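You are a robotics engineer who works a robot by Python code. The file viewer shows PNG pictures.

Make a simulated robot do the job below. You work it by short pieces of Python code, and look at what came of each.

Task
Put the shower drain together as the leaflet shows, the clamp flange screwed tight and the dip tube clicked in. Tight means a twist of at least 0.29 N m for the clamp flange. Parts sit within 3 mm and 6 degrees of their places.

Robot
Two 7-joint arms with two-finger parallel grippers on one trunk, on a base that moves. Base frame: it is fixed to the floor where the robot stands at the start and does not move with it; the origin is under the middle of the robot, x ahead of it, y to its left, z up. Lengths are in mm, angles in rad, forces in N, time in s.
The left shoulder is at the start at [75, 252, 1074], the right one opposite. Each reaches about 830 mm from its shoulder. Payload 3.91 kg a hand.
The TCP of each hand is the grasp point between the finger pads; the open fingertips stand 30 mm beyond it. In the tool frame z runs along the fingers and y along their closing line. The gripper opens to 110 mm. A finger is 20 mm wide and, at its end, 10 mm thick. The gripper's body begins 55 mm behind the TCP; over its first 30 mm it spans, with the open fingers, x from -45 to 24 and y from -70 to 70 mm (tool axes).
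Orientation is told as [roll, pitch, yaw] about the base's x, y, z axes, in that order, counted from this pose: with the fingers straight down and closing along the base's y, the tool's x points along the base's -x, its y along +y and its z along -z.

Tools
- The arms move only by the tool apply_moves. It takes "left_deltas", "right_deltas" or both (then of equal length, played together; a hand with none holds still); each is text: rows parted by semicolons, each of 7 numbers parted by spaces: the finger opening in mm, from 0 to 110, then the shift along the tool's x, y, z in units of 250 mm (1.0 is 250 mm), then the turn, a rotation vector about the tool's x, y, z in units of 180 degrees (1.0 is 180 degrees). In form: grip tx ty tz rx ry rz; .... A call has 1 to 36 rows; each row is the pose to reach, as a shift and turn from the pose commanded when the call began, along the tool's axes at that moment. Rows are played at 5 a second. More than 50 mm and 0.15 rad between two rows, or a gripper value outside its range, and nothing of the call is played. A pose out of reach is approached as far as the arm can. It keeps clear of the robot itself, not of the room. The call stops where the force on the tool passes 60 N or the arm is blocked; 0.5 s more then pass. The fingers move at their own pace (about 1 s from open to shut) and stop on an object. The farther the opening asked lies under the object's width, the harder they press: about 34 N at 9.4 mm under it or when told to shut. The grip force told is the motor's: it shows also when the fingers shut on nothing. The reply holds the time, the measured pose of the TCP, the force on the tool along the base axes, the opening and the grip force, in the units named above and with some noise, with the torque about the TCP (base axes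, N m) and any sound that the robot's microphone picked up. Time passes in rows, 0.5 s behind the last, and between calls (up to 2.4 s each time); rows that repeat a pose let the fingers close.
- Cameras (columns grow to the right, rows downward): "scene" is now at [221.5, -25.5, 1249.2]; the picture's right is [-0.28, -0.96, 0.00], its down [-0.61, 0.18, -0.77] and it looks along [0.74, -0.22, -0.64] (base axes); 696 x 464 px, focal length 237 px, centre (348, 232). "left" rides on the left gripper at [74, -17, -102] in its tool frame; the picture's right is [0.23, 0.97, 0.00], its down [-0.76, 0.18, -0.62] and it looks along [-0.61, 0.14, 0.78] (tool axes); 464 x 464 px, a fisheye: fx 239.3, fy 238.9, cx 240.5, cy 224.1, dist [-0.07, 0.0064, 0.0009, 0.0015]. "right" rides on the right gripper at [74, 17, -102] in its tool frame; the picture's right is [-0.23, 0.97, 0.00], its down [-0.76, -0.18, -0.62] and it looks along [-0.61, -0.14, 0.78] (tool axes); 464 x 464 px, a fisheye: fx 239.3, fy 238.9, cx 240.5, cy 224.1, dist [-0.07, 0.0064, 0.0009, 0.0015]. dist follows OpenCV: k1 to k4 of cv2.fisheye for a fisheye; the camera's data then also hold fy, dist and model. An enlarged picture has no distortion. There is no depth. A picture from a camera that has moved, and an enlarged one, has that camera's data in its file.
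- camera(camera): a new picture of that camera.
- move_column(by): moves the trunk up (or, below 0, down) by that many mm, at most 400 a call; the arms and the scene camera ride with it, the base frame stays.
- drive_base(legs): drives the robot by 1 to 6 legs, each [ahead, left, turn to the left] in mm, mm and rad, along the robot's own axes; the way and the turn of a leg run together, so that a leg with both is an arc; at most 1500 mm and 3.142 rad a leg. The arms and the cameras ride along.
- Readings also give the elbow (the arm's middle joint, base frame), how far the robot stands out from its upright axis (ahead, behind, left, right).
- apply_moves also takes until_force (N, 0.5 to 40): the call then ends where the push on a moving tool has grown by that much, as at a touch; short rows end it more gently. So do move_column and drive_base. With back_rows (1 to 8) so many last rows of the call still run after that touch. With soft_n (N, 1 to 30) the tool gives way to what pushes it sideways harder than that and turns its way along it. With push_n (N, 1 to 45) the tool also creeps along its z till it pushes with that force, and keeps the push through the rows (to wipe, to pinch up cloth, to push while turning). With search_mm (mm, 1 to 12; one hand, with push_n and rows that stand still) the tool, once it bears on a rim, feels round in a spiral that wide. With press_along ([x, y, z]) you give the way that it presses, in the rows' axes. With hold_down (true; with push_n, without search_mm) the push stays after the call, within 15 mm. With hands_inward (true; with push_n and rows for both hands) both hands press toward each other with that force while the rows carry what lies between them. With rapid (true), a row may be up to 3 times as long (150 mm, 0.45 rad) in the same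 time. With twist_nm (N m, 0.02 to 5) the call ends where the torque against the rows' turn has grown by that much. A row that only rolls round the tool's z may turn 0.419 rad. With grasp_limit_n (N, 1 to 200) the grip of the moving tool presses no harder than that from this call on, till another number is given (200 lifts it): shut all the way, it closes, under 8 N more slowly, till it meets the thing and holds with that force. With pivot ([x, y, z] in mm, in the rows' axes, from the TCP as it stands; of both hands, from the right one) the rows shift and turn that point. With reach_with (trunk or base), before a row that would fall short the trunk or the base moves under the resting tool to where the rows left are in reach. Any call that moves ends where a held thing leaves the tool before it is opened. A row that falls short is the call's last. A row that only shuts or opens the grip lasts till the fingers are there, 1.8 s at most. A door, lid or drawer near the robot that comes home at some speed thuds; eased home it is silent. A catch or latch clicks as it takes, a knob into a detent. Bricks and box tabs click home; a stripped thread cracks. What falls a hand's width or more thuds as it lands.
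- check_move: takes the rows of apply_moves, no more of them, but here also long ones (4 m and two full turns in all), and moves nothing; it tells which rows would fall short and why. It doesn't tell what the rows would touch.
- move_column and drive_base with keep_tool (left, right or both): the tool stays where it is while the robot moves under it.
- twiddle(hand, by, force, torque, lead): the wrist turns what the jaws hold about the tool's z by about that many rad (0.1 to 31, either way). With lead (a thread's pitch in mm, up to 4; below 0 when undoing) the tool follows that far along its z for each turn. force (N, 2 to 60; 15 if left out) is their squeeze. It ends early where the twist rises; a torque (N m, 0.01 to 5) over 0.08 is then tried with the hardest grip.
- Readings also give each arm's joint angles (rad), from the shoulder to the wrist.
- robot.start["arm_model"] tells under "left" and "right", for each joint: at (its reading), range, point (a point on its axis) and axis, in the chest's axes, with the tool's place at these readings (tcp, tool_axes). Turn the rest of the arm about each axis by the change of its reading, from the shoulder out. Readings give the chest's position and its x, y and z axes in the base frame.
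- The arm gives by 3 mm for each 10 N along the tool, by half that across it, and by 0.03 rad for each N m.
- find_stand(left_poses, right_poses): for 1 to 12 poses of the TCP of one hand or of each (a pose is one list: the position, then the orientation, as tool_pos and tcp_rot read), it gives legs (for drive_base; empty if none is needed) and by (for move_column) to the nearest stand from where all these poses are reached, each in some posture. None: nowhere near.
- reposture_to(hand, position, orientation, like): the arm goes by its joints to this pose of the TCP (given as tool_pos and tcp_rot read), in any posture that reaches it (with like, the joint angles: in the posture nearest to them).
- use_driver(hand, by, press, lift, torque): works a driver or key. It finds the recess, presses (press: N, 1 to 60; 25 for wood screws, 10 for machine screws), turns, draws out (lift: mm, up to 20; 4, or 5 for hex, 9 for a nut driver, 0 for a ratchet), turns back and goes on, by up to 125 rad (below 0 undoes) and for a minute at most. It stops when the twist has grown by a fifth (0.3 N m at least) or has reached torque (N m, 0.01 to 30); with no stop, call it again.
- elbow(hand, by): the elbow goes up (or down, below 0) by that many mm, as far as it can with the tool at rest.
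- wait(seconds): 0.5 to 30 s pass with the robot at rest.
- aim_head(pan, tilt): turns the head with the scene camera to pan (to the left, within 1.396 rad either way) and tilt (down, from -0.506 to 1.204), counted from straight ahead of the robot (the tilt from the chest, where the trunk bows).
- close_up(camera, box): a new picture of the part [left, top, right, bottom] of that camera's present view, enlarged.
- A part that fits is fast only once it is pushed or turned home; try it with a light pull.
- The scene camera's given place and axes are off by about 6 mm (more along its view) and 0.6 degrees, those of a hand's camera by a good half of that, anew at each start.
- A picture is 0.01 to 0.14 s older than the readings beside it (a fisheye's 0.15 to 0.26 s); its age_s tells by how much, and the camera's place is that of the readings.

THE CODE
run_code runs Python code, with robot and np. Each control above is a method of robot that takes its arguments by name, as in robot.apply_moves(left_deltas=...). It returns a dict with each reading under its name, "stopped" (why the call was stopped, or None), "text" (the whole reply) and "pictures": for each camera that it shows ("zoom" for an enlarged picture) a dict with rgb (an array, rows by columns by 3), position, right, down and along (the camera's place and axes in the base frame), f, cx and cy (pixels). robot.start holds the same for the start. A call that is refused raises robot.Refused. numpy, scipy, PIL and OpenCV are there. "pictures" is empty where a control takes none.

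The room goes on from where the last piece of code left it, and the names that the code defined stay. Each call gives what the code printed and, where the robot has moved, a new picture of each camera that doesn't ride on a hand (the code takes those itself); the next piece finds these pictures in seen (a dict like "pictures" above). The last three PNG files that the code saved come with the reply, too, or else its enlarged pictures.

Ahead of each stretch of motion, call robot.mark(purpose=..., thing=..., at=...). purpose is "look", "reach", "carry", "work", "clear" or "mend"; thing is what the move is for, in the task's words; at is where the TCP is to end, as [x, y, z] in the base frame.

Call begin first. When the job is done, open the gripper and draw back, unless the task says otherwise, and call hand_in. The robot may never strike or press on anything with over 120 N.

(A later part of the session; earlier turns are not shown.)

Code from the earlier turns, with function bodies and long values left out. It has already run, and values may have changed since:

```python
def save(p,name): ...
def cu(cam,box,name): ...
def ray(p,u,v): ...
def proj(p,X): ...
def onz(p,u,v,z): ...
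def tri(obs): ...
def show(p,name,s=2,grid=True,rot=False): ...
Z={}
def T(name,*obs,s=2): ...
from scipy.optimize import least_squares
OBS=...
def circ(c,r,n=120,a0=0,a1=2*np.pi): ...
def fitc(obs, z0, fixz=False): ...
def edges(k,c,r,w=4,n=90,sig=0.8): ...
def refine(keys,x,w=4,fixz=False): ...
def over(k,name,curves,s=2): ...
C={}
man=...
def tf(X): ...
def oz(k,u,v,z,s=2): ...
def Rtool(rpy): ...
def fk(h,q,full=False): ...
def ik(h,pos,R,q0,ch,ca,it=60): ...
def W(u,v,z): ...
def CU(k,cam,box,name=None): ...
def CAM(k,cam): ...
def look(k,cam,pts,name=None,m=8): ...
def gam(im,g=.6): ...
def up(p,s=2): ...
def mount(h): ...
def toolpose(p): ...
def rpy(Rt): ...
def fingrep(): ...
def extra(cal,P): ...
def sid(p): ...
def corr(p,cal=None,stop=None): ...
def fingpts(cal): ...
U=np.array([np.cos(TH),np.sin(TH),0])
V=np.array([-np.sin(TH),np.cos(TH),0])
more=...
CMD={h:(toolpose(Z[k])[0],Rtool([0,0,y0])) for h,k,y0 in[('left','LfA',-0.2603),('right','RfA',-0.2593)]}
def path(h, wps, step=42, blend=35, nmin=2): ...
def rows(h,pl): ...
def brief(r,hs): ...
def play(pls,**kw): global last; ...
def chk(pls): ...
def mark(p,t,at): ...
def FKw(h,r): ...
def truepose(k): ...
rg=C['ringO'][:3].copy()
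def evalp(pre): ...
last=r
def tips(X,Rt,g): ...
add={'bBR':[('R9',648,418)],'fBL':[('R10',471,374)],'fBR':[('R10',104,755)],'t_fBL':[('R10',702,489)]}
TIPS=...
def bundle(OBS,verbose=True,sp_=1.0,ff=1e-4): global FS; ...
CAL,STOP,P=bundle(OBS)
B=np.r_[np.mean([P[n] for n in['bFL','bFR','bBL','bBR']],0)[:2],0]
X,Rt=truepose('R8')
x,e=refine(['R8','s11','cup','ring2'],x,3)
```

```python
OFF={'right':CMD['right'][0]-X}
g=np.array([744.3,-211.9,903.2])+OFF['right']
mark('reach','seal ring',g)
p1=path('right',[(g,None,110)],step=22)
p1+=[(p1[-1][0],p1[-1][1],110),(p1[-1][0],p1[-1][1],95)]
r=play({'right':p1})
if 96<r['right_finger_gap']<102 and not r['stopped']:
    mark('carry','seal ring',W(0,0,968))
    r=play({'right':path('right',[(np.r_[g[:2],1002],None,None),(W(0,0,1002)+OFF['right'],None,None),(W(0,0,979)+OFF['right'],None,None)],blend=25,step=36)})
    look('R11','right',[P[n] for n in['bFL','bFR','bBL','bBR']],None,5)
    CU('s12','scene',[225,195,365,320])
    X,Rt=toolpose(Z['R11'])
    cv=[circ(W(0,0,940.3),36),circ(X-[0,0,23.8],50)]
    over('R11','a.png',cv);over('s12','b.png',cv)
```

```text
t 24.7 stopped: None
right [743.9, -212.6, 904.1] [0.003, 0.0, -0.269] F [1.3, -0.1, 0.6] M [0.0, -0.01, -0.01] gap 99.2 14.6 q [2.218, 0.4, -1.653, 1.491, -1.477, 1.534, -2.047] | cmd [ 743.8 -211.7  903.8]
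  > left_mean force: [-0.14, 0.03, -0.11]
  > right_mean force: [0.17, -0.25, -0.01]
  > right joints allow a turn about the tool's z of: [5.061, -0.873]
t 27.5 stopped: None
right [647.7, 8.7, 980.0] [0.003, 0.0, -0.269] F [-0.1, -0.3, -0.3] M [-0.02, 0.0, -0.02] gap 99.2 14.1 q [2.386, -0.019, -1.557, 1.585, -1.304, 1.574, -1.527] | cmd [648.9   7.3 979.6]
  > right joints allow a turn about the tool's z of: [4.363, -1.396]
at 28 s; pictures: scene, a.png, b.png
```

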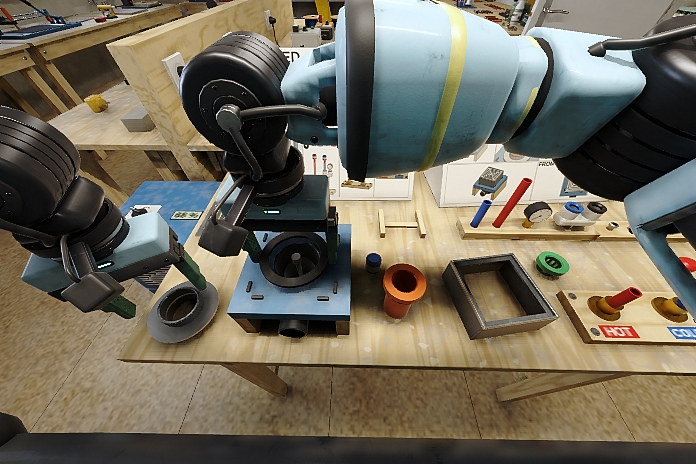

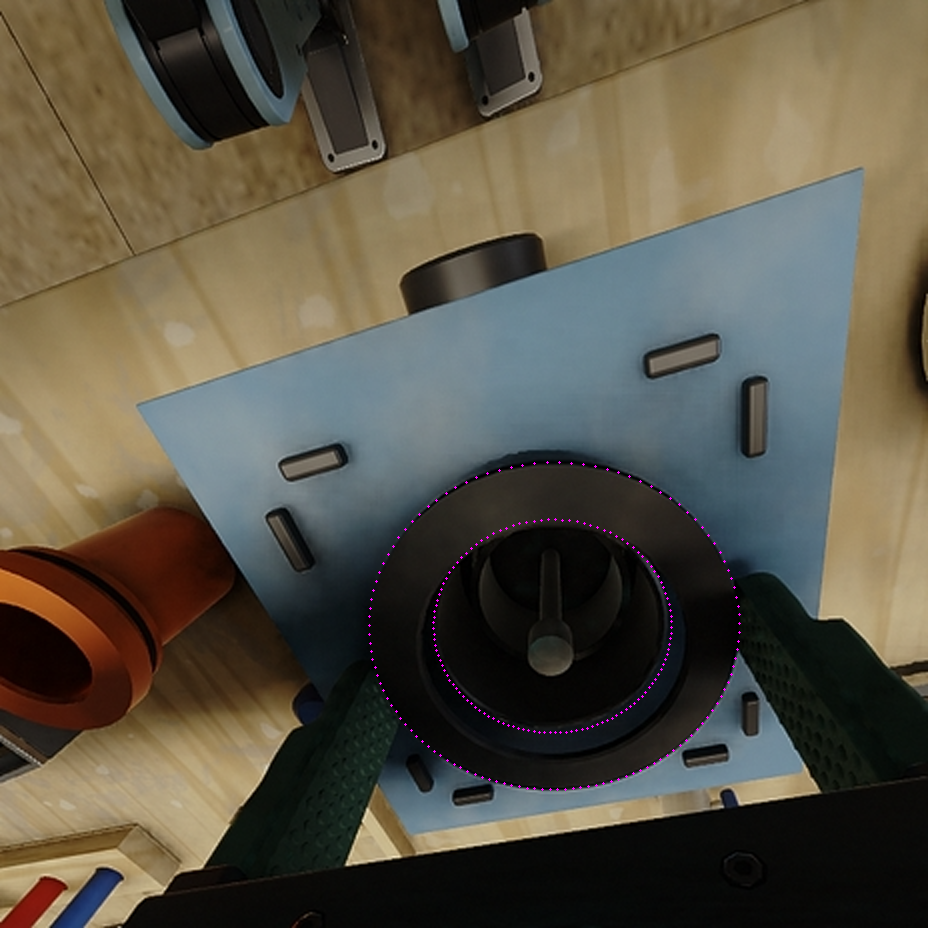

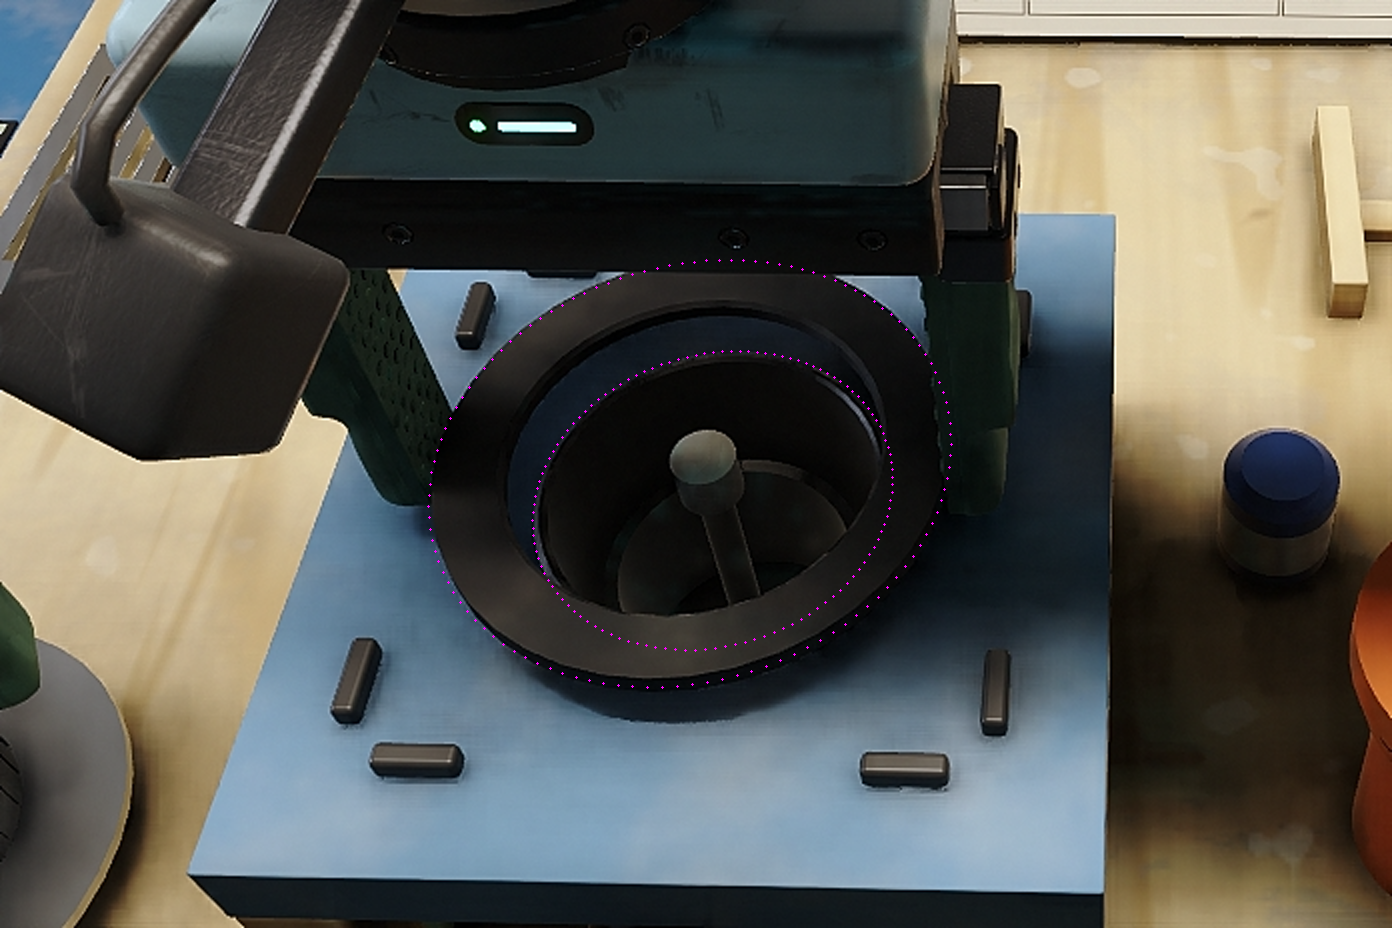

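```python
def localize(k,picks):
    p=Z[k];s=sid(p);sc=np.array([1,1,1,.001,.001,.001])
    Xs=np.array([P[n] for n in picks]);uv=np.array(list(picks.values()))/2-.25
    f=lambda x:np.r_[(proj(corr(p,None,{s:x*sc}),Xs)-uv).ravel()/.6,x/np.array([1.1,1.1,1.1,1.3,1.3,1.3])]
    o=least_squares(f,np.zeros(6));STOP[s]=o.x*sc;print('loc',k,o.x,'res',(o.fun[:-6]*.6))
localize('R11',{'bFR':(135,405),'bFL':(863,168),'bBR':(411,834)})
localize('s12',{'bFL':(187,874),'bFR':(1104,892),'bBR':(1115,215)})
X,Rt=truepose('R11');print(X,rpy(Rt).round(4).tolist())
for k in['R11','s12']: Z[k]['rgb']=gam(Z[k]['rgb'],.55)
x,e=refine(['R11','s12'],np.r_[X-[0,0,23.8],50],3);print('ring',x,e,tf(x))
kk,e=tri([(corr(Z['R11']),551/2-.25,656/2-.25),(corr(Z['s12']),703/2-.25,457/2-.25)]);print('knob',tf(kk),e)
cv=[circ(W(0,0,940.3),36),circ(x[:3],x[3])]
over('R11','a.png',cv);over('s12','b.png',cv)
for nm,(u,v) in {'FR_a':(313,461),'FR_b':(290,539),'FL_a':(683,355),'FL_b':(756,416),'BL':(707,757),'BR':(473,796)}.items(): print(nm,tf(oz('R11',u,v,942.5)))
```

```text
loc R11 [ 1.3  1.3  1.7 -0.4 -0.1  0.8] res [ 0.3 -0.   0.2  0.2 -0.6 -0.1]
loc s12 [-0.2  0.2  0.3  0.2  0.2  0.6] res [ 0.2 -0.3 -0.1  0.5 -0.1 -0.2]
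[649.7   8.7 980.2] [-0.0004, 0.001, -0.2676]
ring [650.2   8.4 955.7  50.4] 0.17557100991796018 [  0.5   1.6 955.7]
knob [  1.3   0.8 950.2] [0.1, 0.1]
FR_a [-59.9 -43.4 942.5]
FR_b [-44.6 -58.9 942.5]
FL_a [-59.7  44.3 942.5]
FL_b [-44.6  59.6 942.5]
BL [ 59.2  44.4 942.5]
BR [ 59.1 -43.8 942.5]
at 28 s; pictures: a.png, b.png
```

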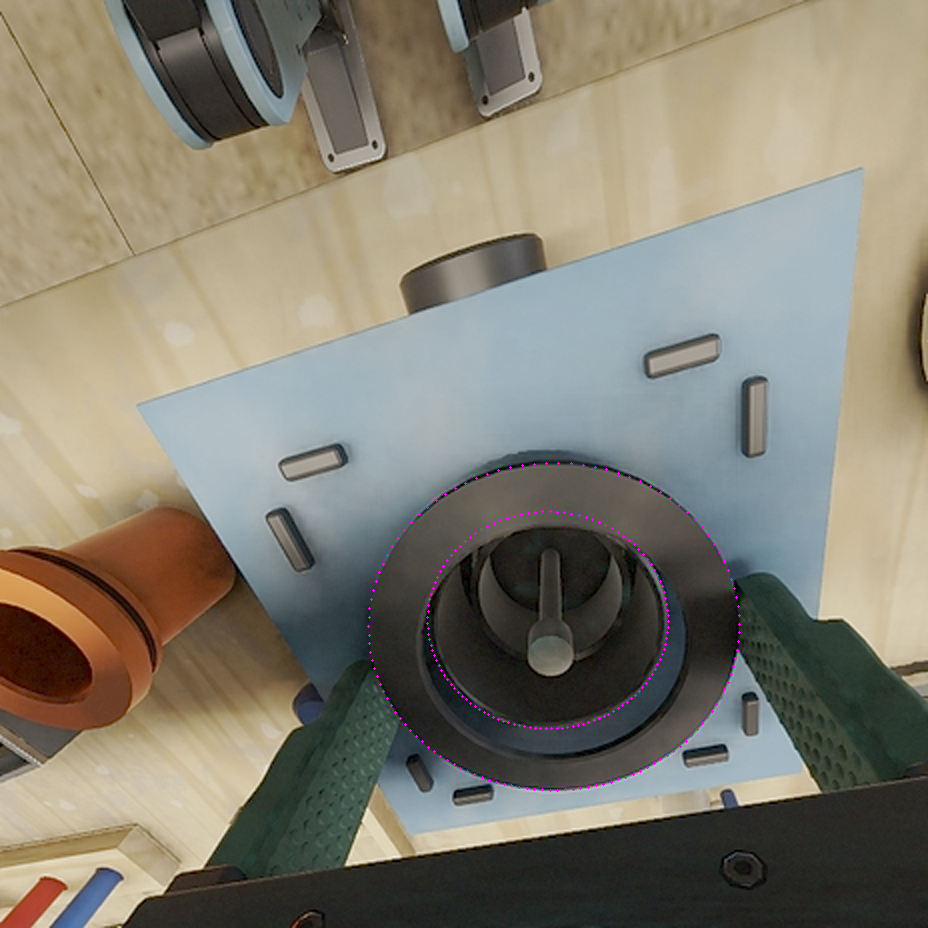

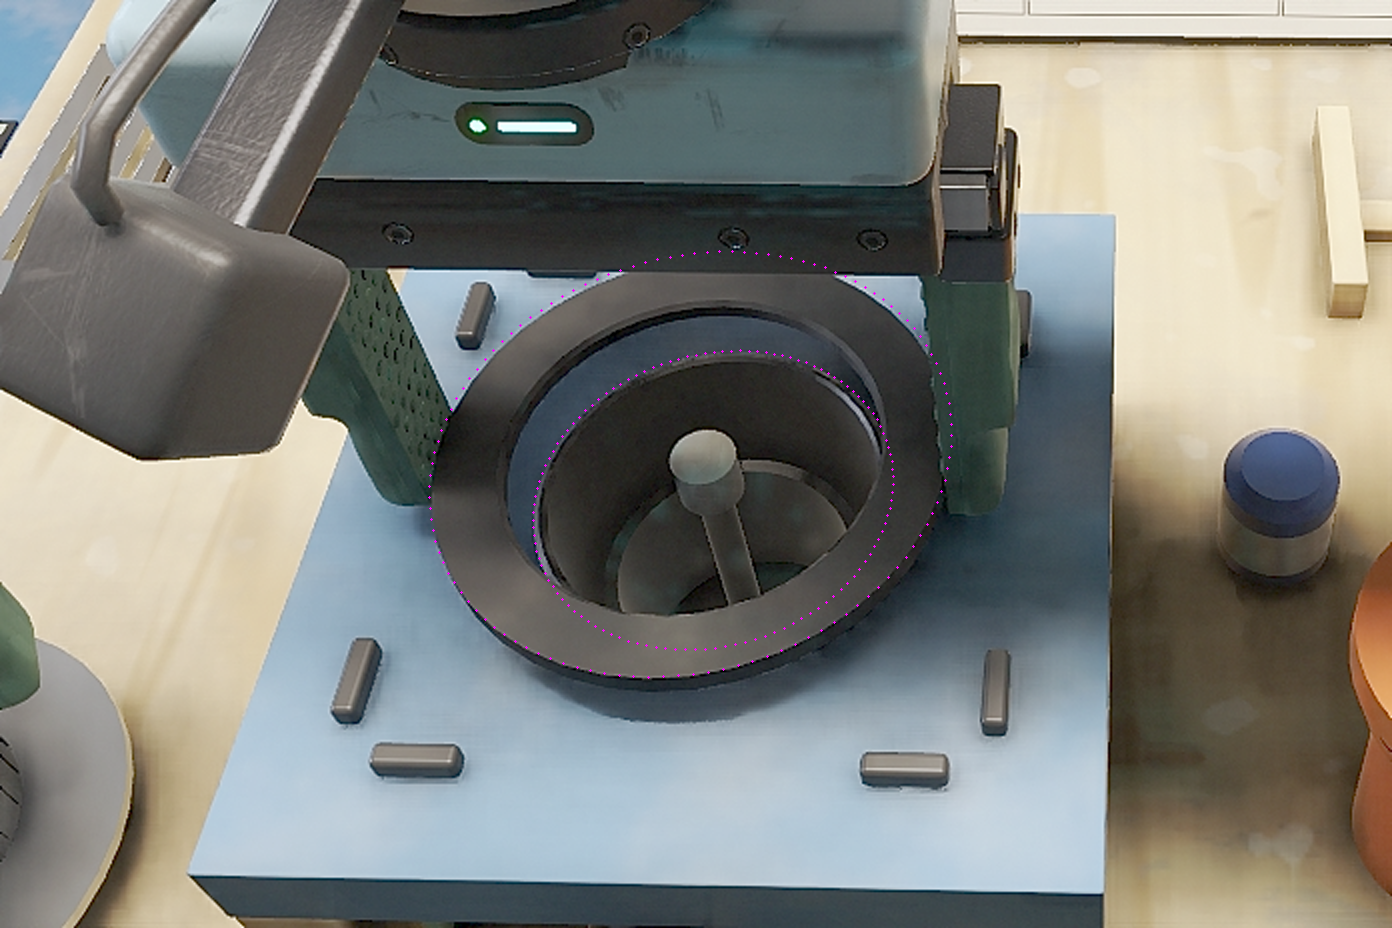

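```python
c0=CMD['right'][0].copy();t1=c0-V*1.5-U*0.2
mark('carry','seal ring',t1-[0,0,12])
r=play({'right':path('right',[(t1-[0,0,4],None,None),(t1-[0,0,12.2],None,None)],step=7)})
if abs(r['right_force'][2])<6:
    mark('clear','seal ring',CMD['right'][0])
    r=play({'right':[(*CMD['right'],108)]})
look('R12','right',circ(W(0,0,941),62),None,3);CU('s13','scene',[245,215,355,310])
for k in['R12','s13']: Z[k]['rgb']=gam(Z[k]['rgb'],.55)
cv=[circ(W(0,0,941.8),50)]
over('R12','a.png',cv);over('s13','b.png',cv)
```

```text
t 28.5 stopped: None
right [647.3, 6.6, 970.6] [0.003, -0.002, -0.269] F [0.8, 1.0, 5.2] M [-0.21, 0.07, -0.03] gap 99.2 14.2 q [2.37, -0.01, -1.569, 1.602, -1.323, 1.56, -1.522] | cmd [648.3   5.9 967.4]
  > right joints allow a turn about the tool's z of: [4.538, -1.396]
t 29.5 stopped: None
right [647.5, 6.5, 970.6] [0.001, 0.0, -0.269] F [0.1, -0.8, 0.5] M [-0.03, -0.01, 0.0] gap 108.1 0.1 q [2.37, -0.01, -1.569, 1.602, -1.321, 1.562, -1.522] | cmd [648.3   5.9 967.4]
  > left_mean force: [-0.09, 0.26, 0.0]
  > right_mean force: [-0.15, -0.28, -0.01]
  > right joints allow a turn about the tool's z of: [4.538, -1.396]
at 30 s; pictures: scene, a.png, b.png
```

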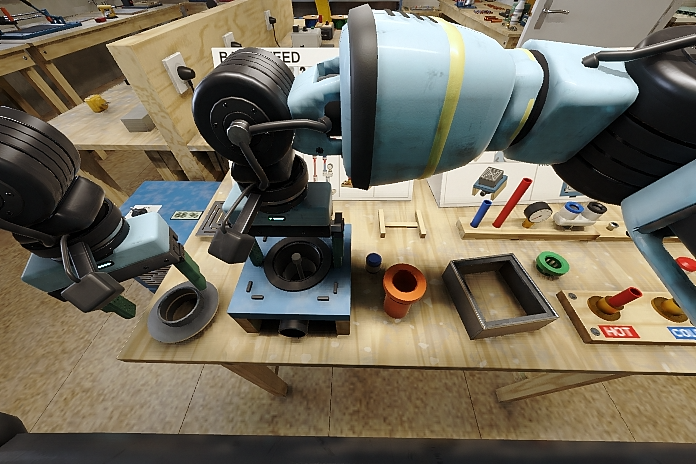

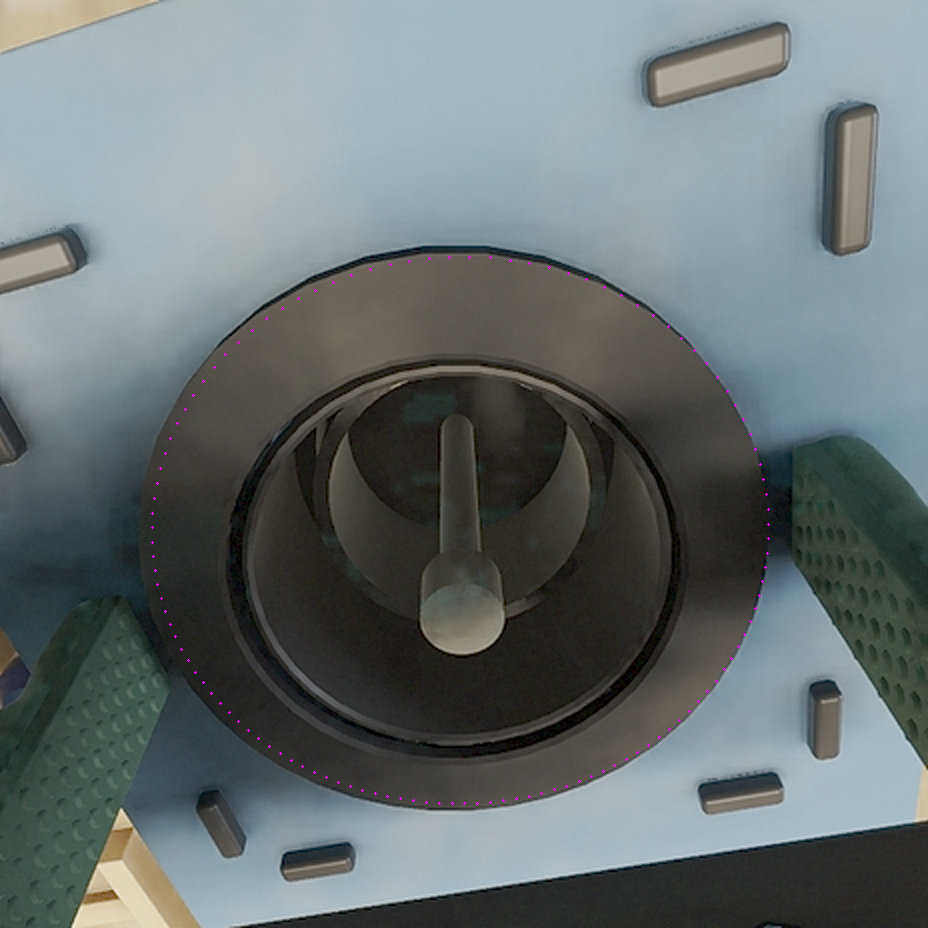

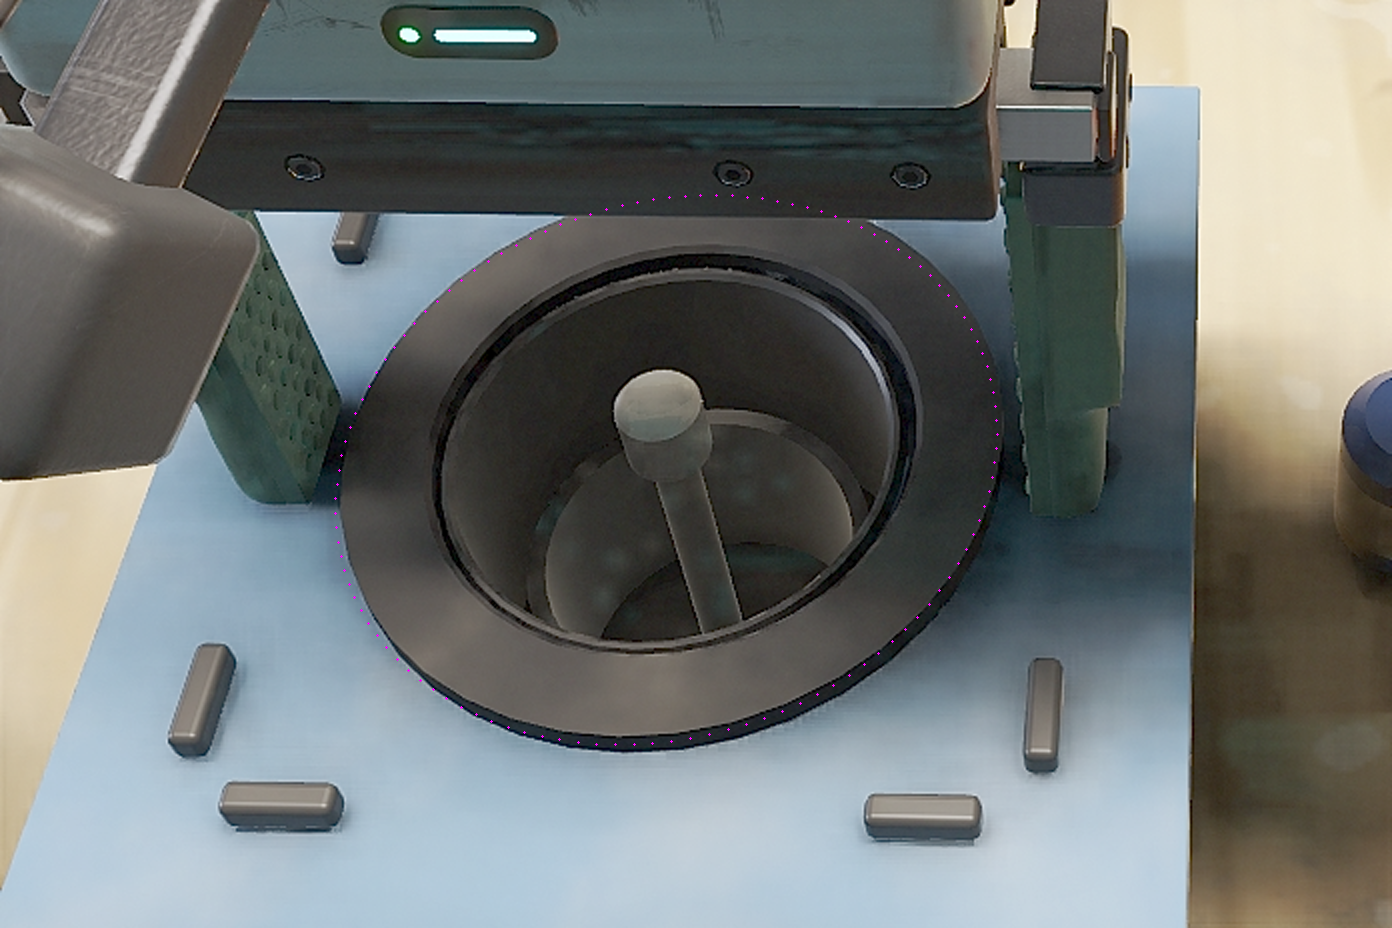

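```python
look('L13','left',circ(C['disc'][:3],58),None,3)
look('L14','left',[P['bFL'],W(0,79,937)],None,6)
CU('s14','scene',[85,245,245,355])
X,Rt=toolpose(Z['L13']);print(X,rpy(Rt).round(4).tolist(),last['left_tool_pos'],last['left_tcp_rot'],CMD['left'][0])
for n in['collar','disc','tube','strainer']:
    o,z=man[n];x,e=fitc(o,z);C[n],e2=refine([k for k,_ in o]+more[n],x,2.5);print(n,C[n],e2)
for n in['collar','disc']: print(refine(['L13'],C[n].copy(),8,True))
cv=[circ(C[n][:3],C[n][3]) for n in['collar','disc']]+[tips(X,Rt,80.6),circ(np.r_[C['disc'][:2],859],26.3)]
over('L13','a.png',cv);over('s14','b.png',cv);over('flange','c.png',cv+[circ(np.r_[C['disc'][:2],874],51)])
```

```text
[649.1 198.1 946.1] [-0.001, 0.0006, 0.2291] [648.1, 198.1, 946.6] [0.001, 0.001, 0.23] [649.8 196.3 948.4]
collar [650.  196.  892.5  29.6] 0.12513487675169427
disc [649.8 195.9 876.5  51. ] 0.177073843974325
tube [ 576.3 -134.3  944.3   29. ] 0.11217931488903303
strainer [ 575.1 -429.9  883.7   23.5] 0.17159880478313413
(array([649.7, 195.9, 892.5,  29.7]), np.float64(0.053761040056932975))
(array([649.5, 195.9, 876.5,  51.3]), np.float64(0.07333893411095192))
at 30 s; pictures: a.png, b.png, c.png
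```

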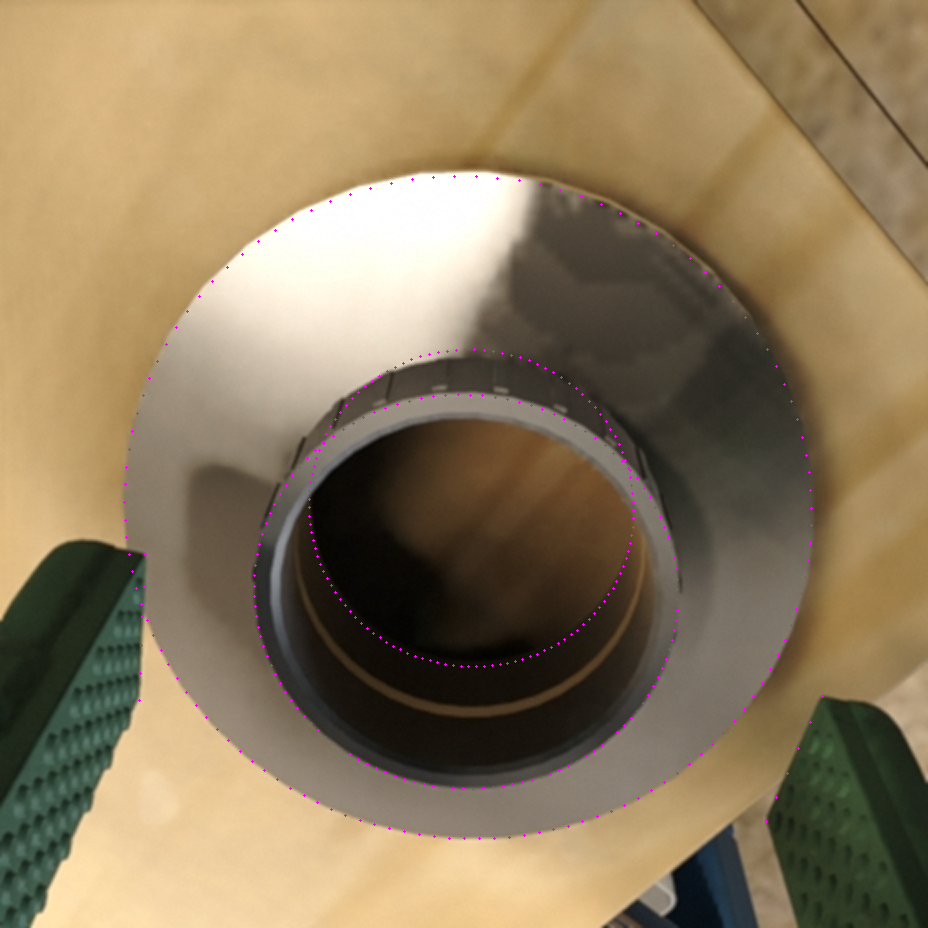

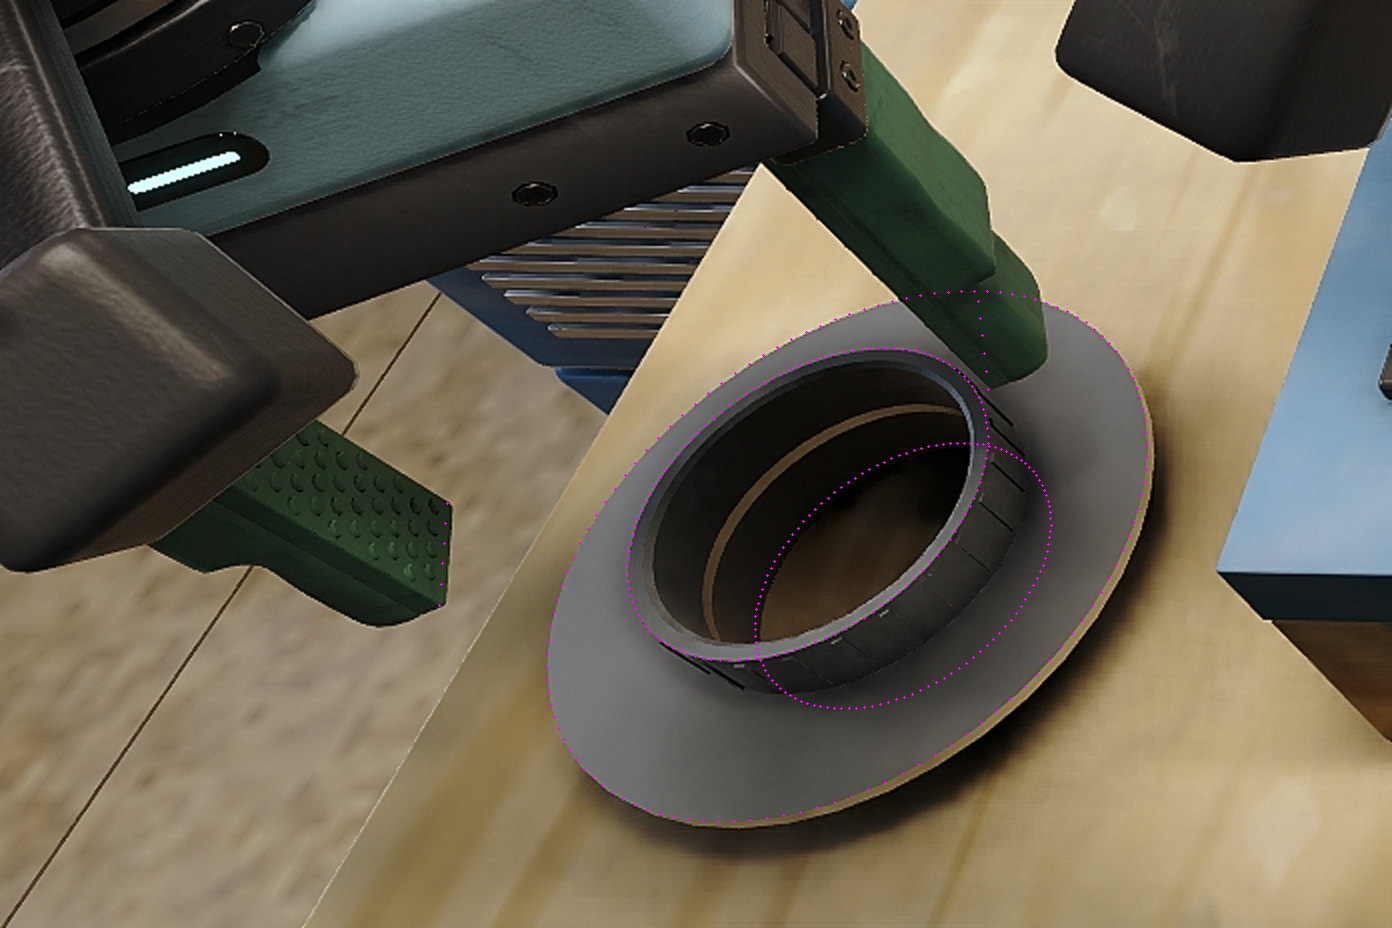

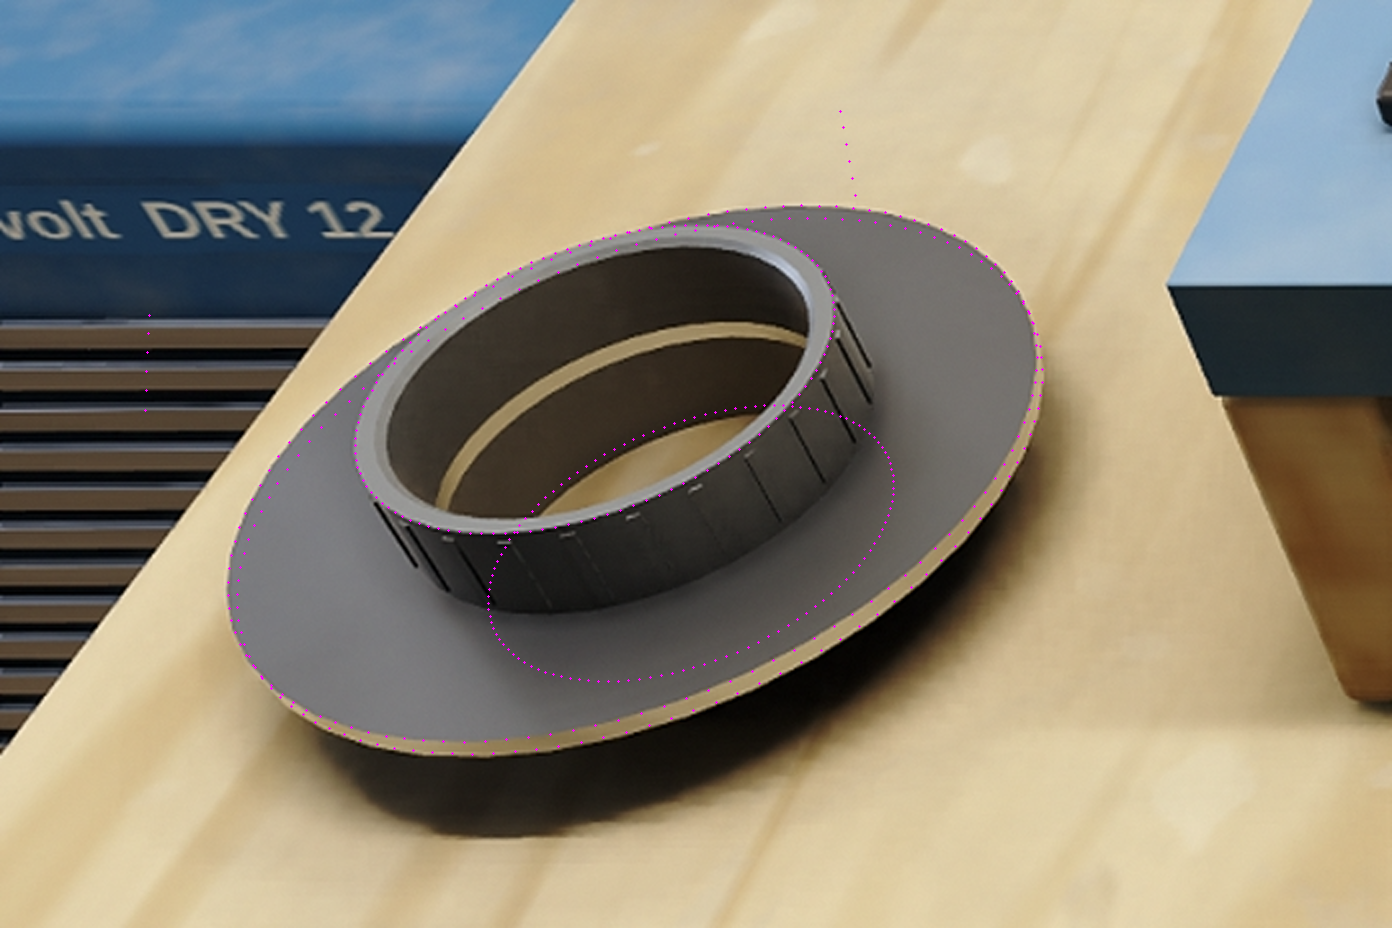

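```python
OFF['left']=CMD['left'][0]-X
g=np.array([649.8,195.9,910.5])+OFF['left']
mark('reach','clamp flange',g)
pr=path('right',[(CMD['right'][0]+[0,0,65],None,108),(W(-32,-290,1040),None,80)],blend=28)
p1=path('left',[(g,None,76)],step=12)
p1+=[(p1[-1][0],p1[-1][1],76)]*max(0,len(pr)-len(p1)-2)
p1+=[(p1[-1][0],p1[-1][1],52)]*3
print(len(pr),len(p1));chk({'left':p1,'right':pr})
r=play({'left':p1,'right':pr})
if 56<r['left_finger_gap']<62 and not r['stopped']:
    mark('carry','clamp flange',W(0,0,985))
    pl={'left':path('left',[(np.r_[g[:2],1024],None,None),(W(0,0,1022)+OFF['left'],None,None),(W(0,0,1002)+OFF['left'],None,None)],blend=30,step=40)}
    chk(pl);r=play(pl)
    look('L15','left',[P[n] for n in['bFL','bFR','bBL','bBR']],None,5)
    CU('s15','scene',[220,195,365,325])
    X,Rt=toolpose(Z['L15'])
    cv=[circ(X-[0,0,34],51),circ(X-[0,0,18],29.6),np.array([P[n] for n in['bFL','bFR','bBL','bBR']])]
    over('L15','a.png',cv);over('s15','b.png',cv)
```

```text
11 12
every row is in reach
t 32.4 stopped: None
left [647.6, 195.1, 911.7] [-0.001, 0.003, 0.23] F [-0.2, 0.0, 0.4] M [0.04, 0.05, 0.01] gap 58.1 20.3 q [2.391, 1.176, -1.766, 2.388, -1.456, 1.532, -1.452] | cmd [650.5 194.  912.8]
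right [540.9, -263.4, 1039.6] [0.002, 0.004, -0.266] F [-0.2, -0.4, 0.1] M [-0.02, -0.01, -0.05] gap 80.3 0.0 q [2.442, 0.869, -1.398, 2.19, -1.147, 1.778, -1.749] | cmd [ 541.3 -264.  1040. ]
  > left joints allow a turn about the tool's z of: [1.571, -4.363]
  > right joints allow a turn about the tool's z of: [4.887, -1.222]
every row is in reach
t 34.7 stopped: None
left [648.0, 4.9, 1004.3] [-0.002, 0.004, 0.23] F [-0.3, 0.1, 0.2] M [-0.01, -0.01, 0.01] gap 58.1 20.2 q [2.525, 0.524, -1.641, 2.007, -1.196, 1.543, -1.183] | cmd [ 650.     5.2 1004.3]
  > left joints allow a turn about the tool's z of: [1.92, -4.363]
at 35 s; pictures: scene, a.png, b.png
```

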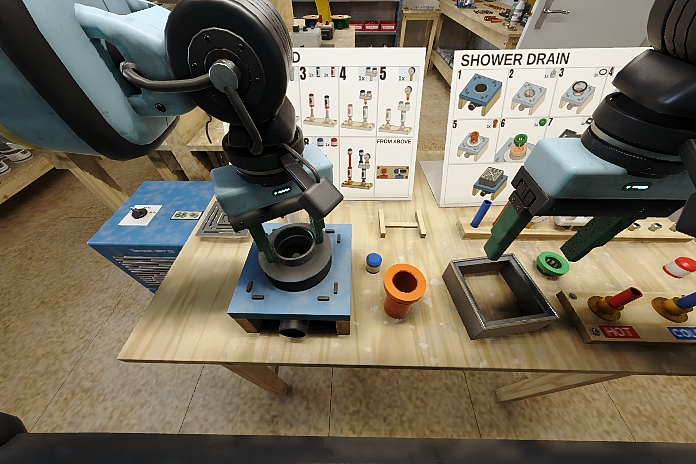

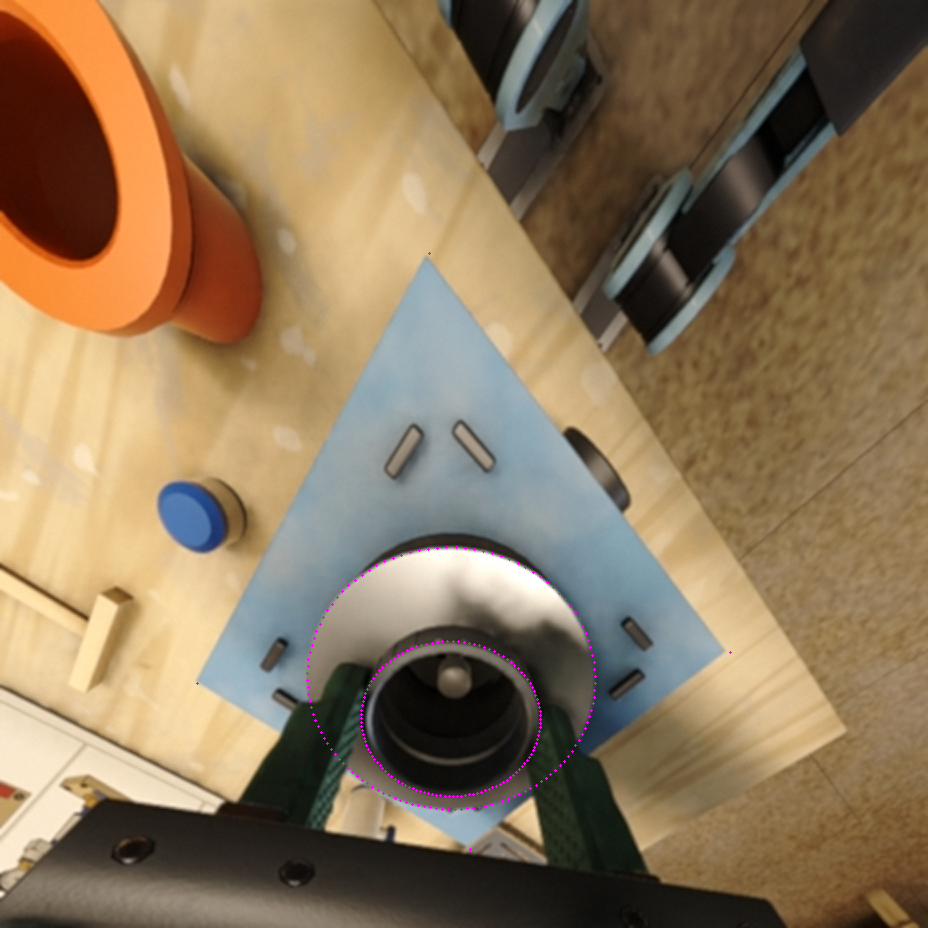

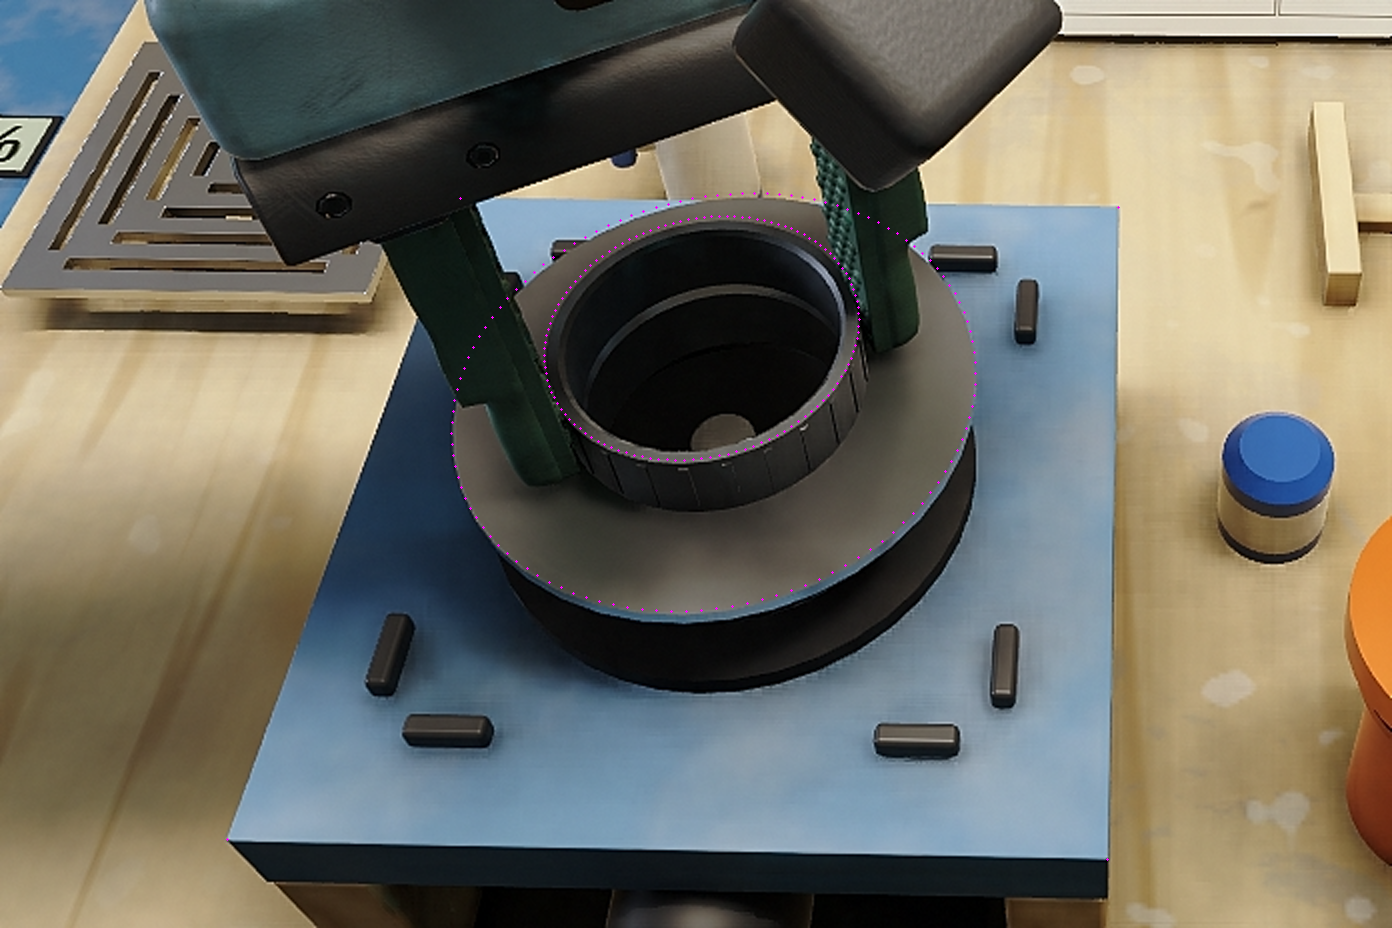

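```python
localize('L15',{'bFR':(427,256),'bFL':(725,651),'bBR':(198,683),'bBL':(468,847)})
localize('s15',{'bFL':(227,840),'bFR':(1109,859),'bBR':(1119,207)})
X,Rt=truepose('L15');print(tf(X),rpy(Rt).round(4).tolist())
for dz,rr in[(34,51),(18,29.6)]:
    x,e=refine(['L15','s15'],np.r_[X-[0,0,dz],rr],3);print(x,e,tf(x))
    for k in['L15','s15']: 
        y_,e=refine([k],x,2,True);print('  ',k,tf(y_),y_[3],e)
```

```text
loc L15 [ 0.6  0.6 -1.2 -0.1  0.4  0.3] res [-0.3  0.2  0.7  0.3 -0.3 -0.6  0.3  0.1]
loc s15 [-0.3  0.1  0.6  0.1  0.1  0.2] res [ 0.2 -0.1 -0.2  0.2 -0.  -0.1]
[   0.6   -1.2 1005.6] [-0.0027, 0.0024, 0.2297]
[650.7   5.8 969.7  51.6] 0.20052633591409733 [  1.6  -0.8 969.7]
   L15 [  1.7  -0.8 969.7] 51.67726361173542 0.17703443932967078
   s15 [  1.3  -1.1 969.7] 51.3452468799887 0.17445352920134768
[651.8   6.1 984.3  30.3] 0.17782224093979002 [  2.6  -0.2 984.3]
   L15 [  2.6  -0.1 984.3] 30.273202319193853 0.13727778141455133
   s15 [  2.4  -0.4 984.3] 30.149890492559134 0.16545767455124985
at 35 s; pictures: none, as the robot has not moved
```

```python
c0=CMD['left'][0].copy();Rc=CMD['left'][1].copy();t1=c0-U*.9+V*1.1
mark('carry','clamp flange',t1-[0,0,22])
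r=play({'left':path('left',[(t1-[0,0,5],None,None),(t1-[0,0,29],None,None)],step=3.5)},until_force=5)
print(FKw('left',r))
look('L16','left',[P[n] for n in['bFL','bFR','bBL','bBR']],None,5)
CU('s16','scene',[220,195,365,325])
X,Rt=toolpose(Z['L16']);print(tf(X))
cv=[circ(X-[0,0,34],51),circ(X-[0,0,18],29.6),np.array([P[n] for n in['bFL','bFR','bBL','bBR']])]
over('L16','a.png',cv);over('s16','b.png',cv)
```

```text
t 36.6 stopped: stopped in row 7 (left hand): the force on the tool changed by as much as was asked; the commanded pose now lies on the row's line, as far along as the tool got
left [647.6, 6.9, 990.1] [-0.001, 0.002, 0.23] F [0.6, -0.7, -0.7] M [0.02, -0.01, 0.01] gap 58.1 20.4 q [2.503, 0.529, -1.655, 2.03, -1.227, 1.525, -1.171] | cmd [647.6   6.9 990.1]
  > left joints allow a turn about the tool's z of: [1.92, -4.363]
  > stopped in row 7 (left hand): the force on the tool changed by as much as was asked; the commanded pose now lies on the row's line, as far along as the tool got
(array([647.2,   6.4, 990. ]), array([-0. ,  0. ,  0.2]))
[ -0.5   0.2 989.5]
at 37 s; pictures: scene, a.png, b.png
```

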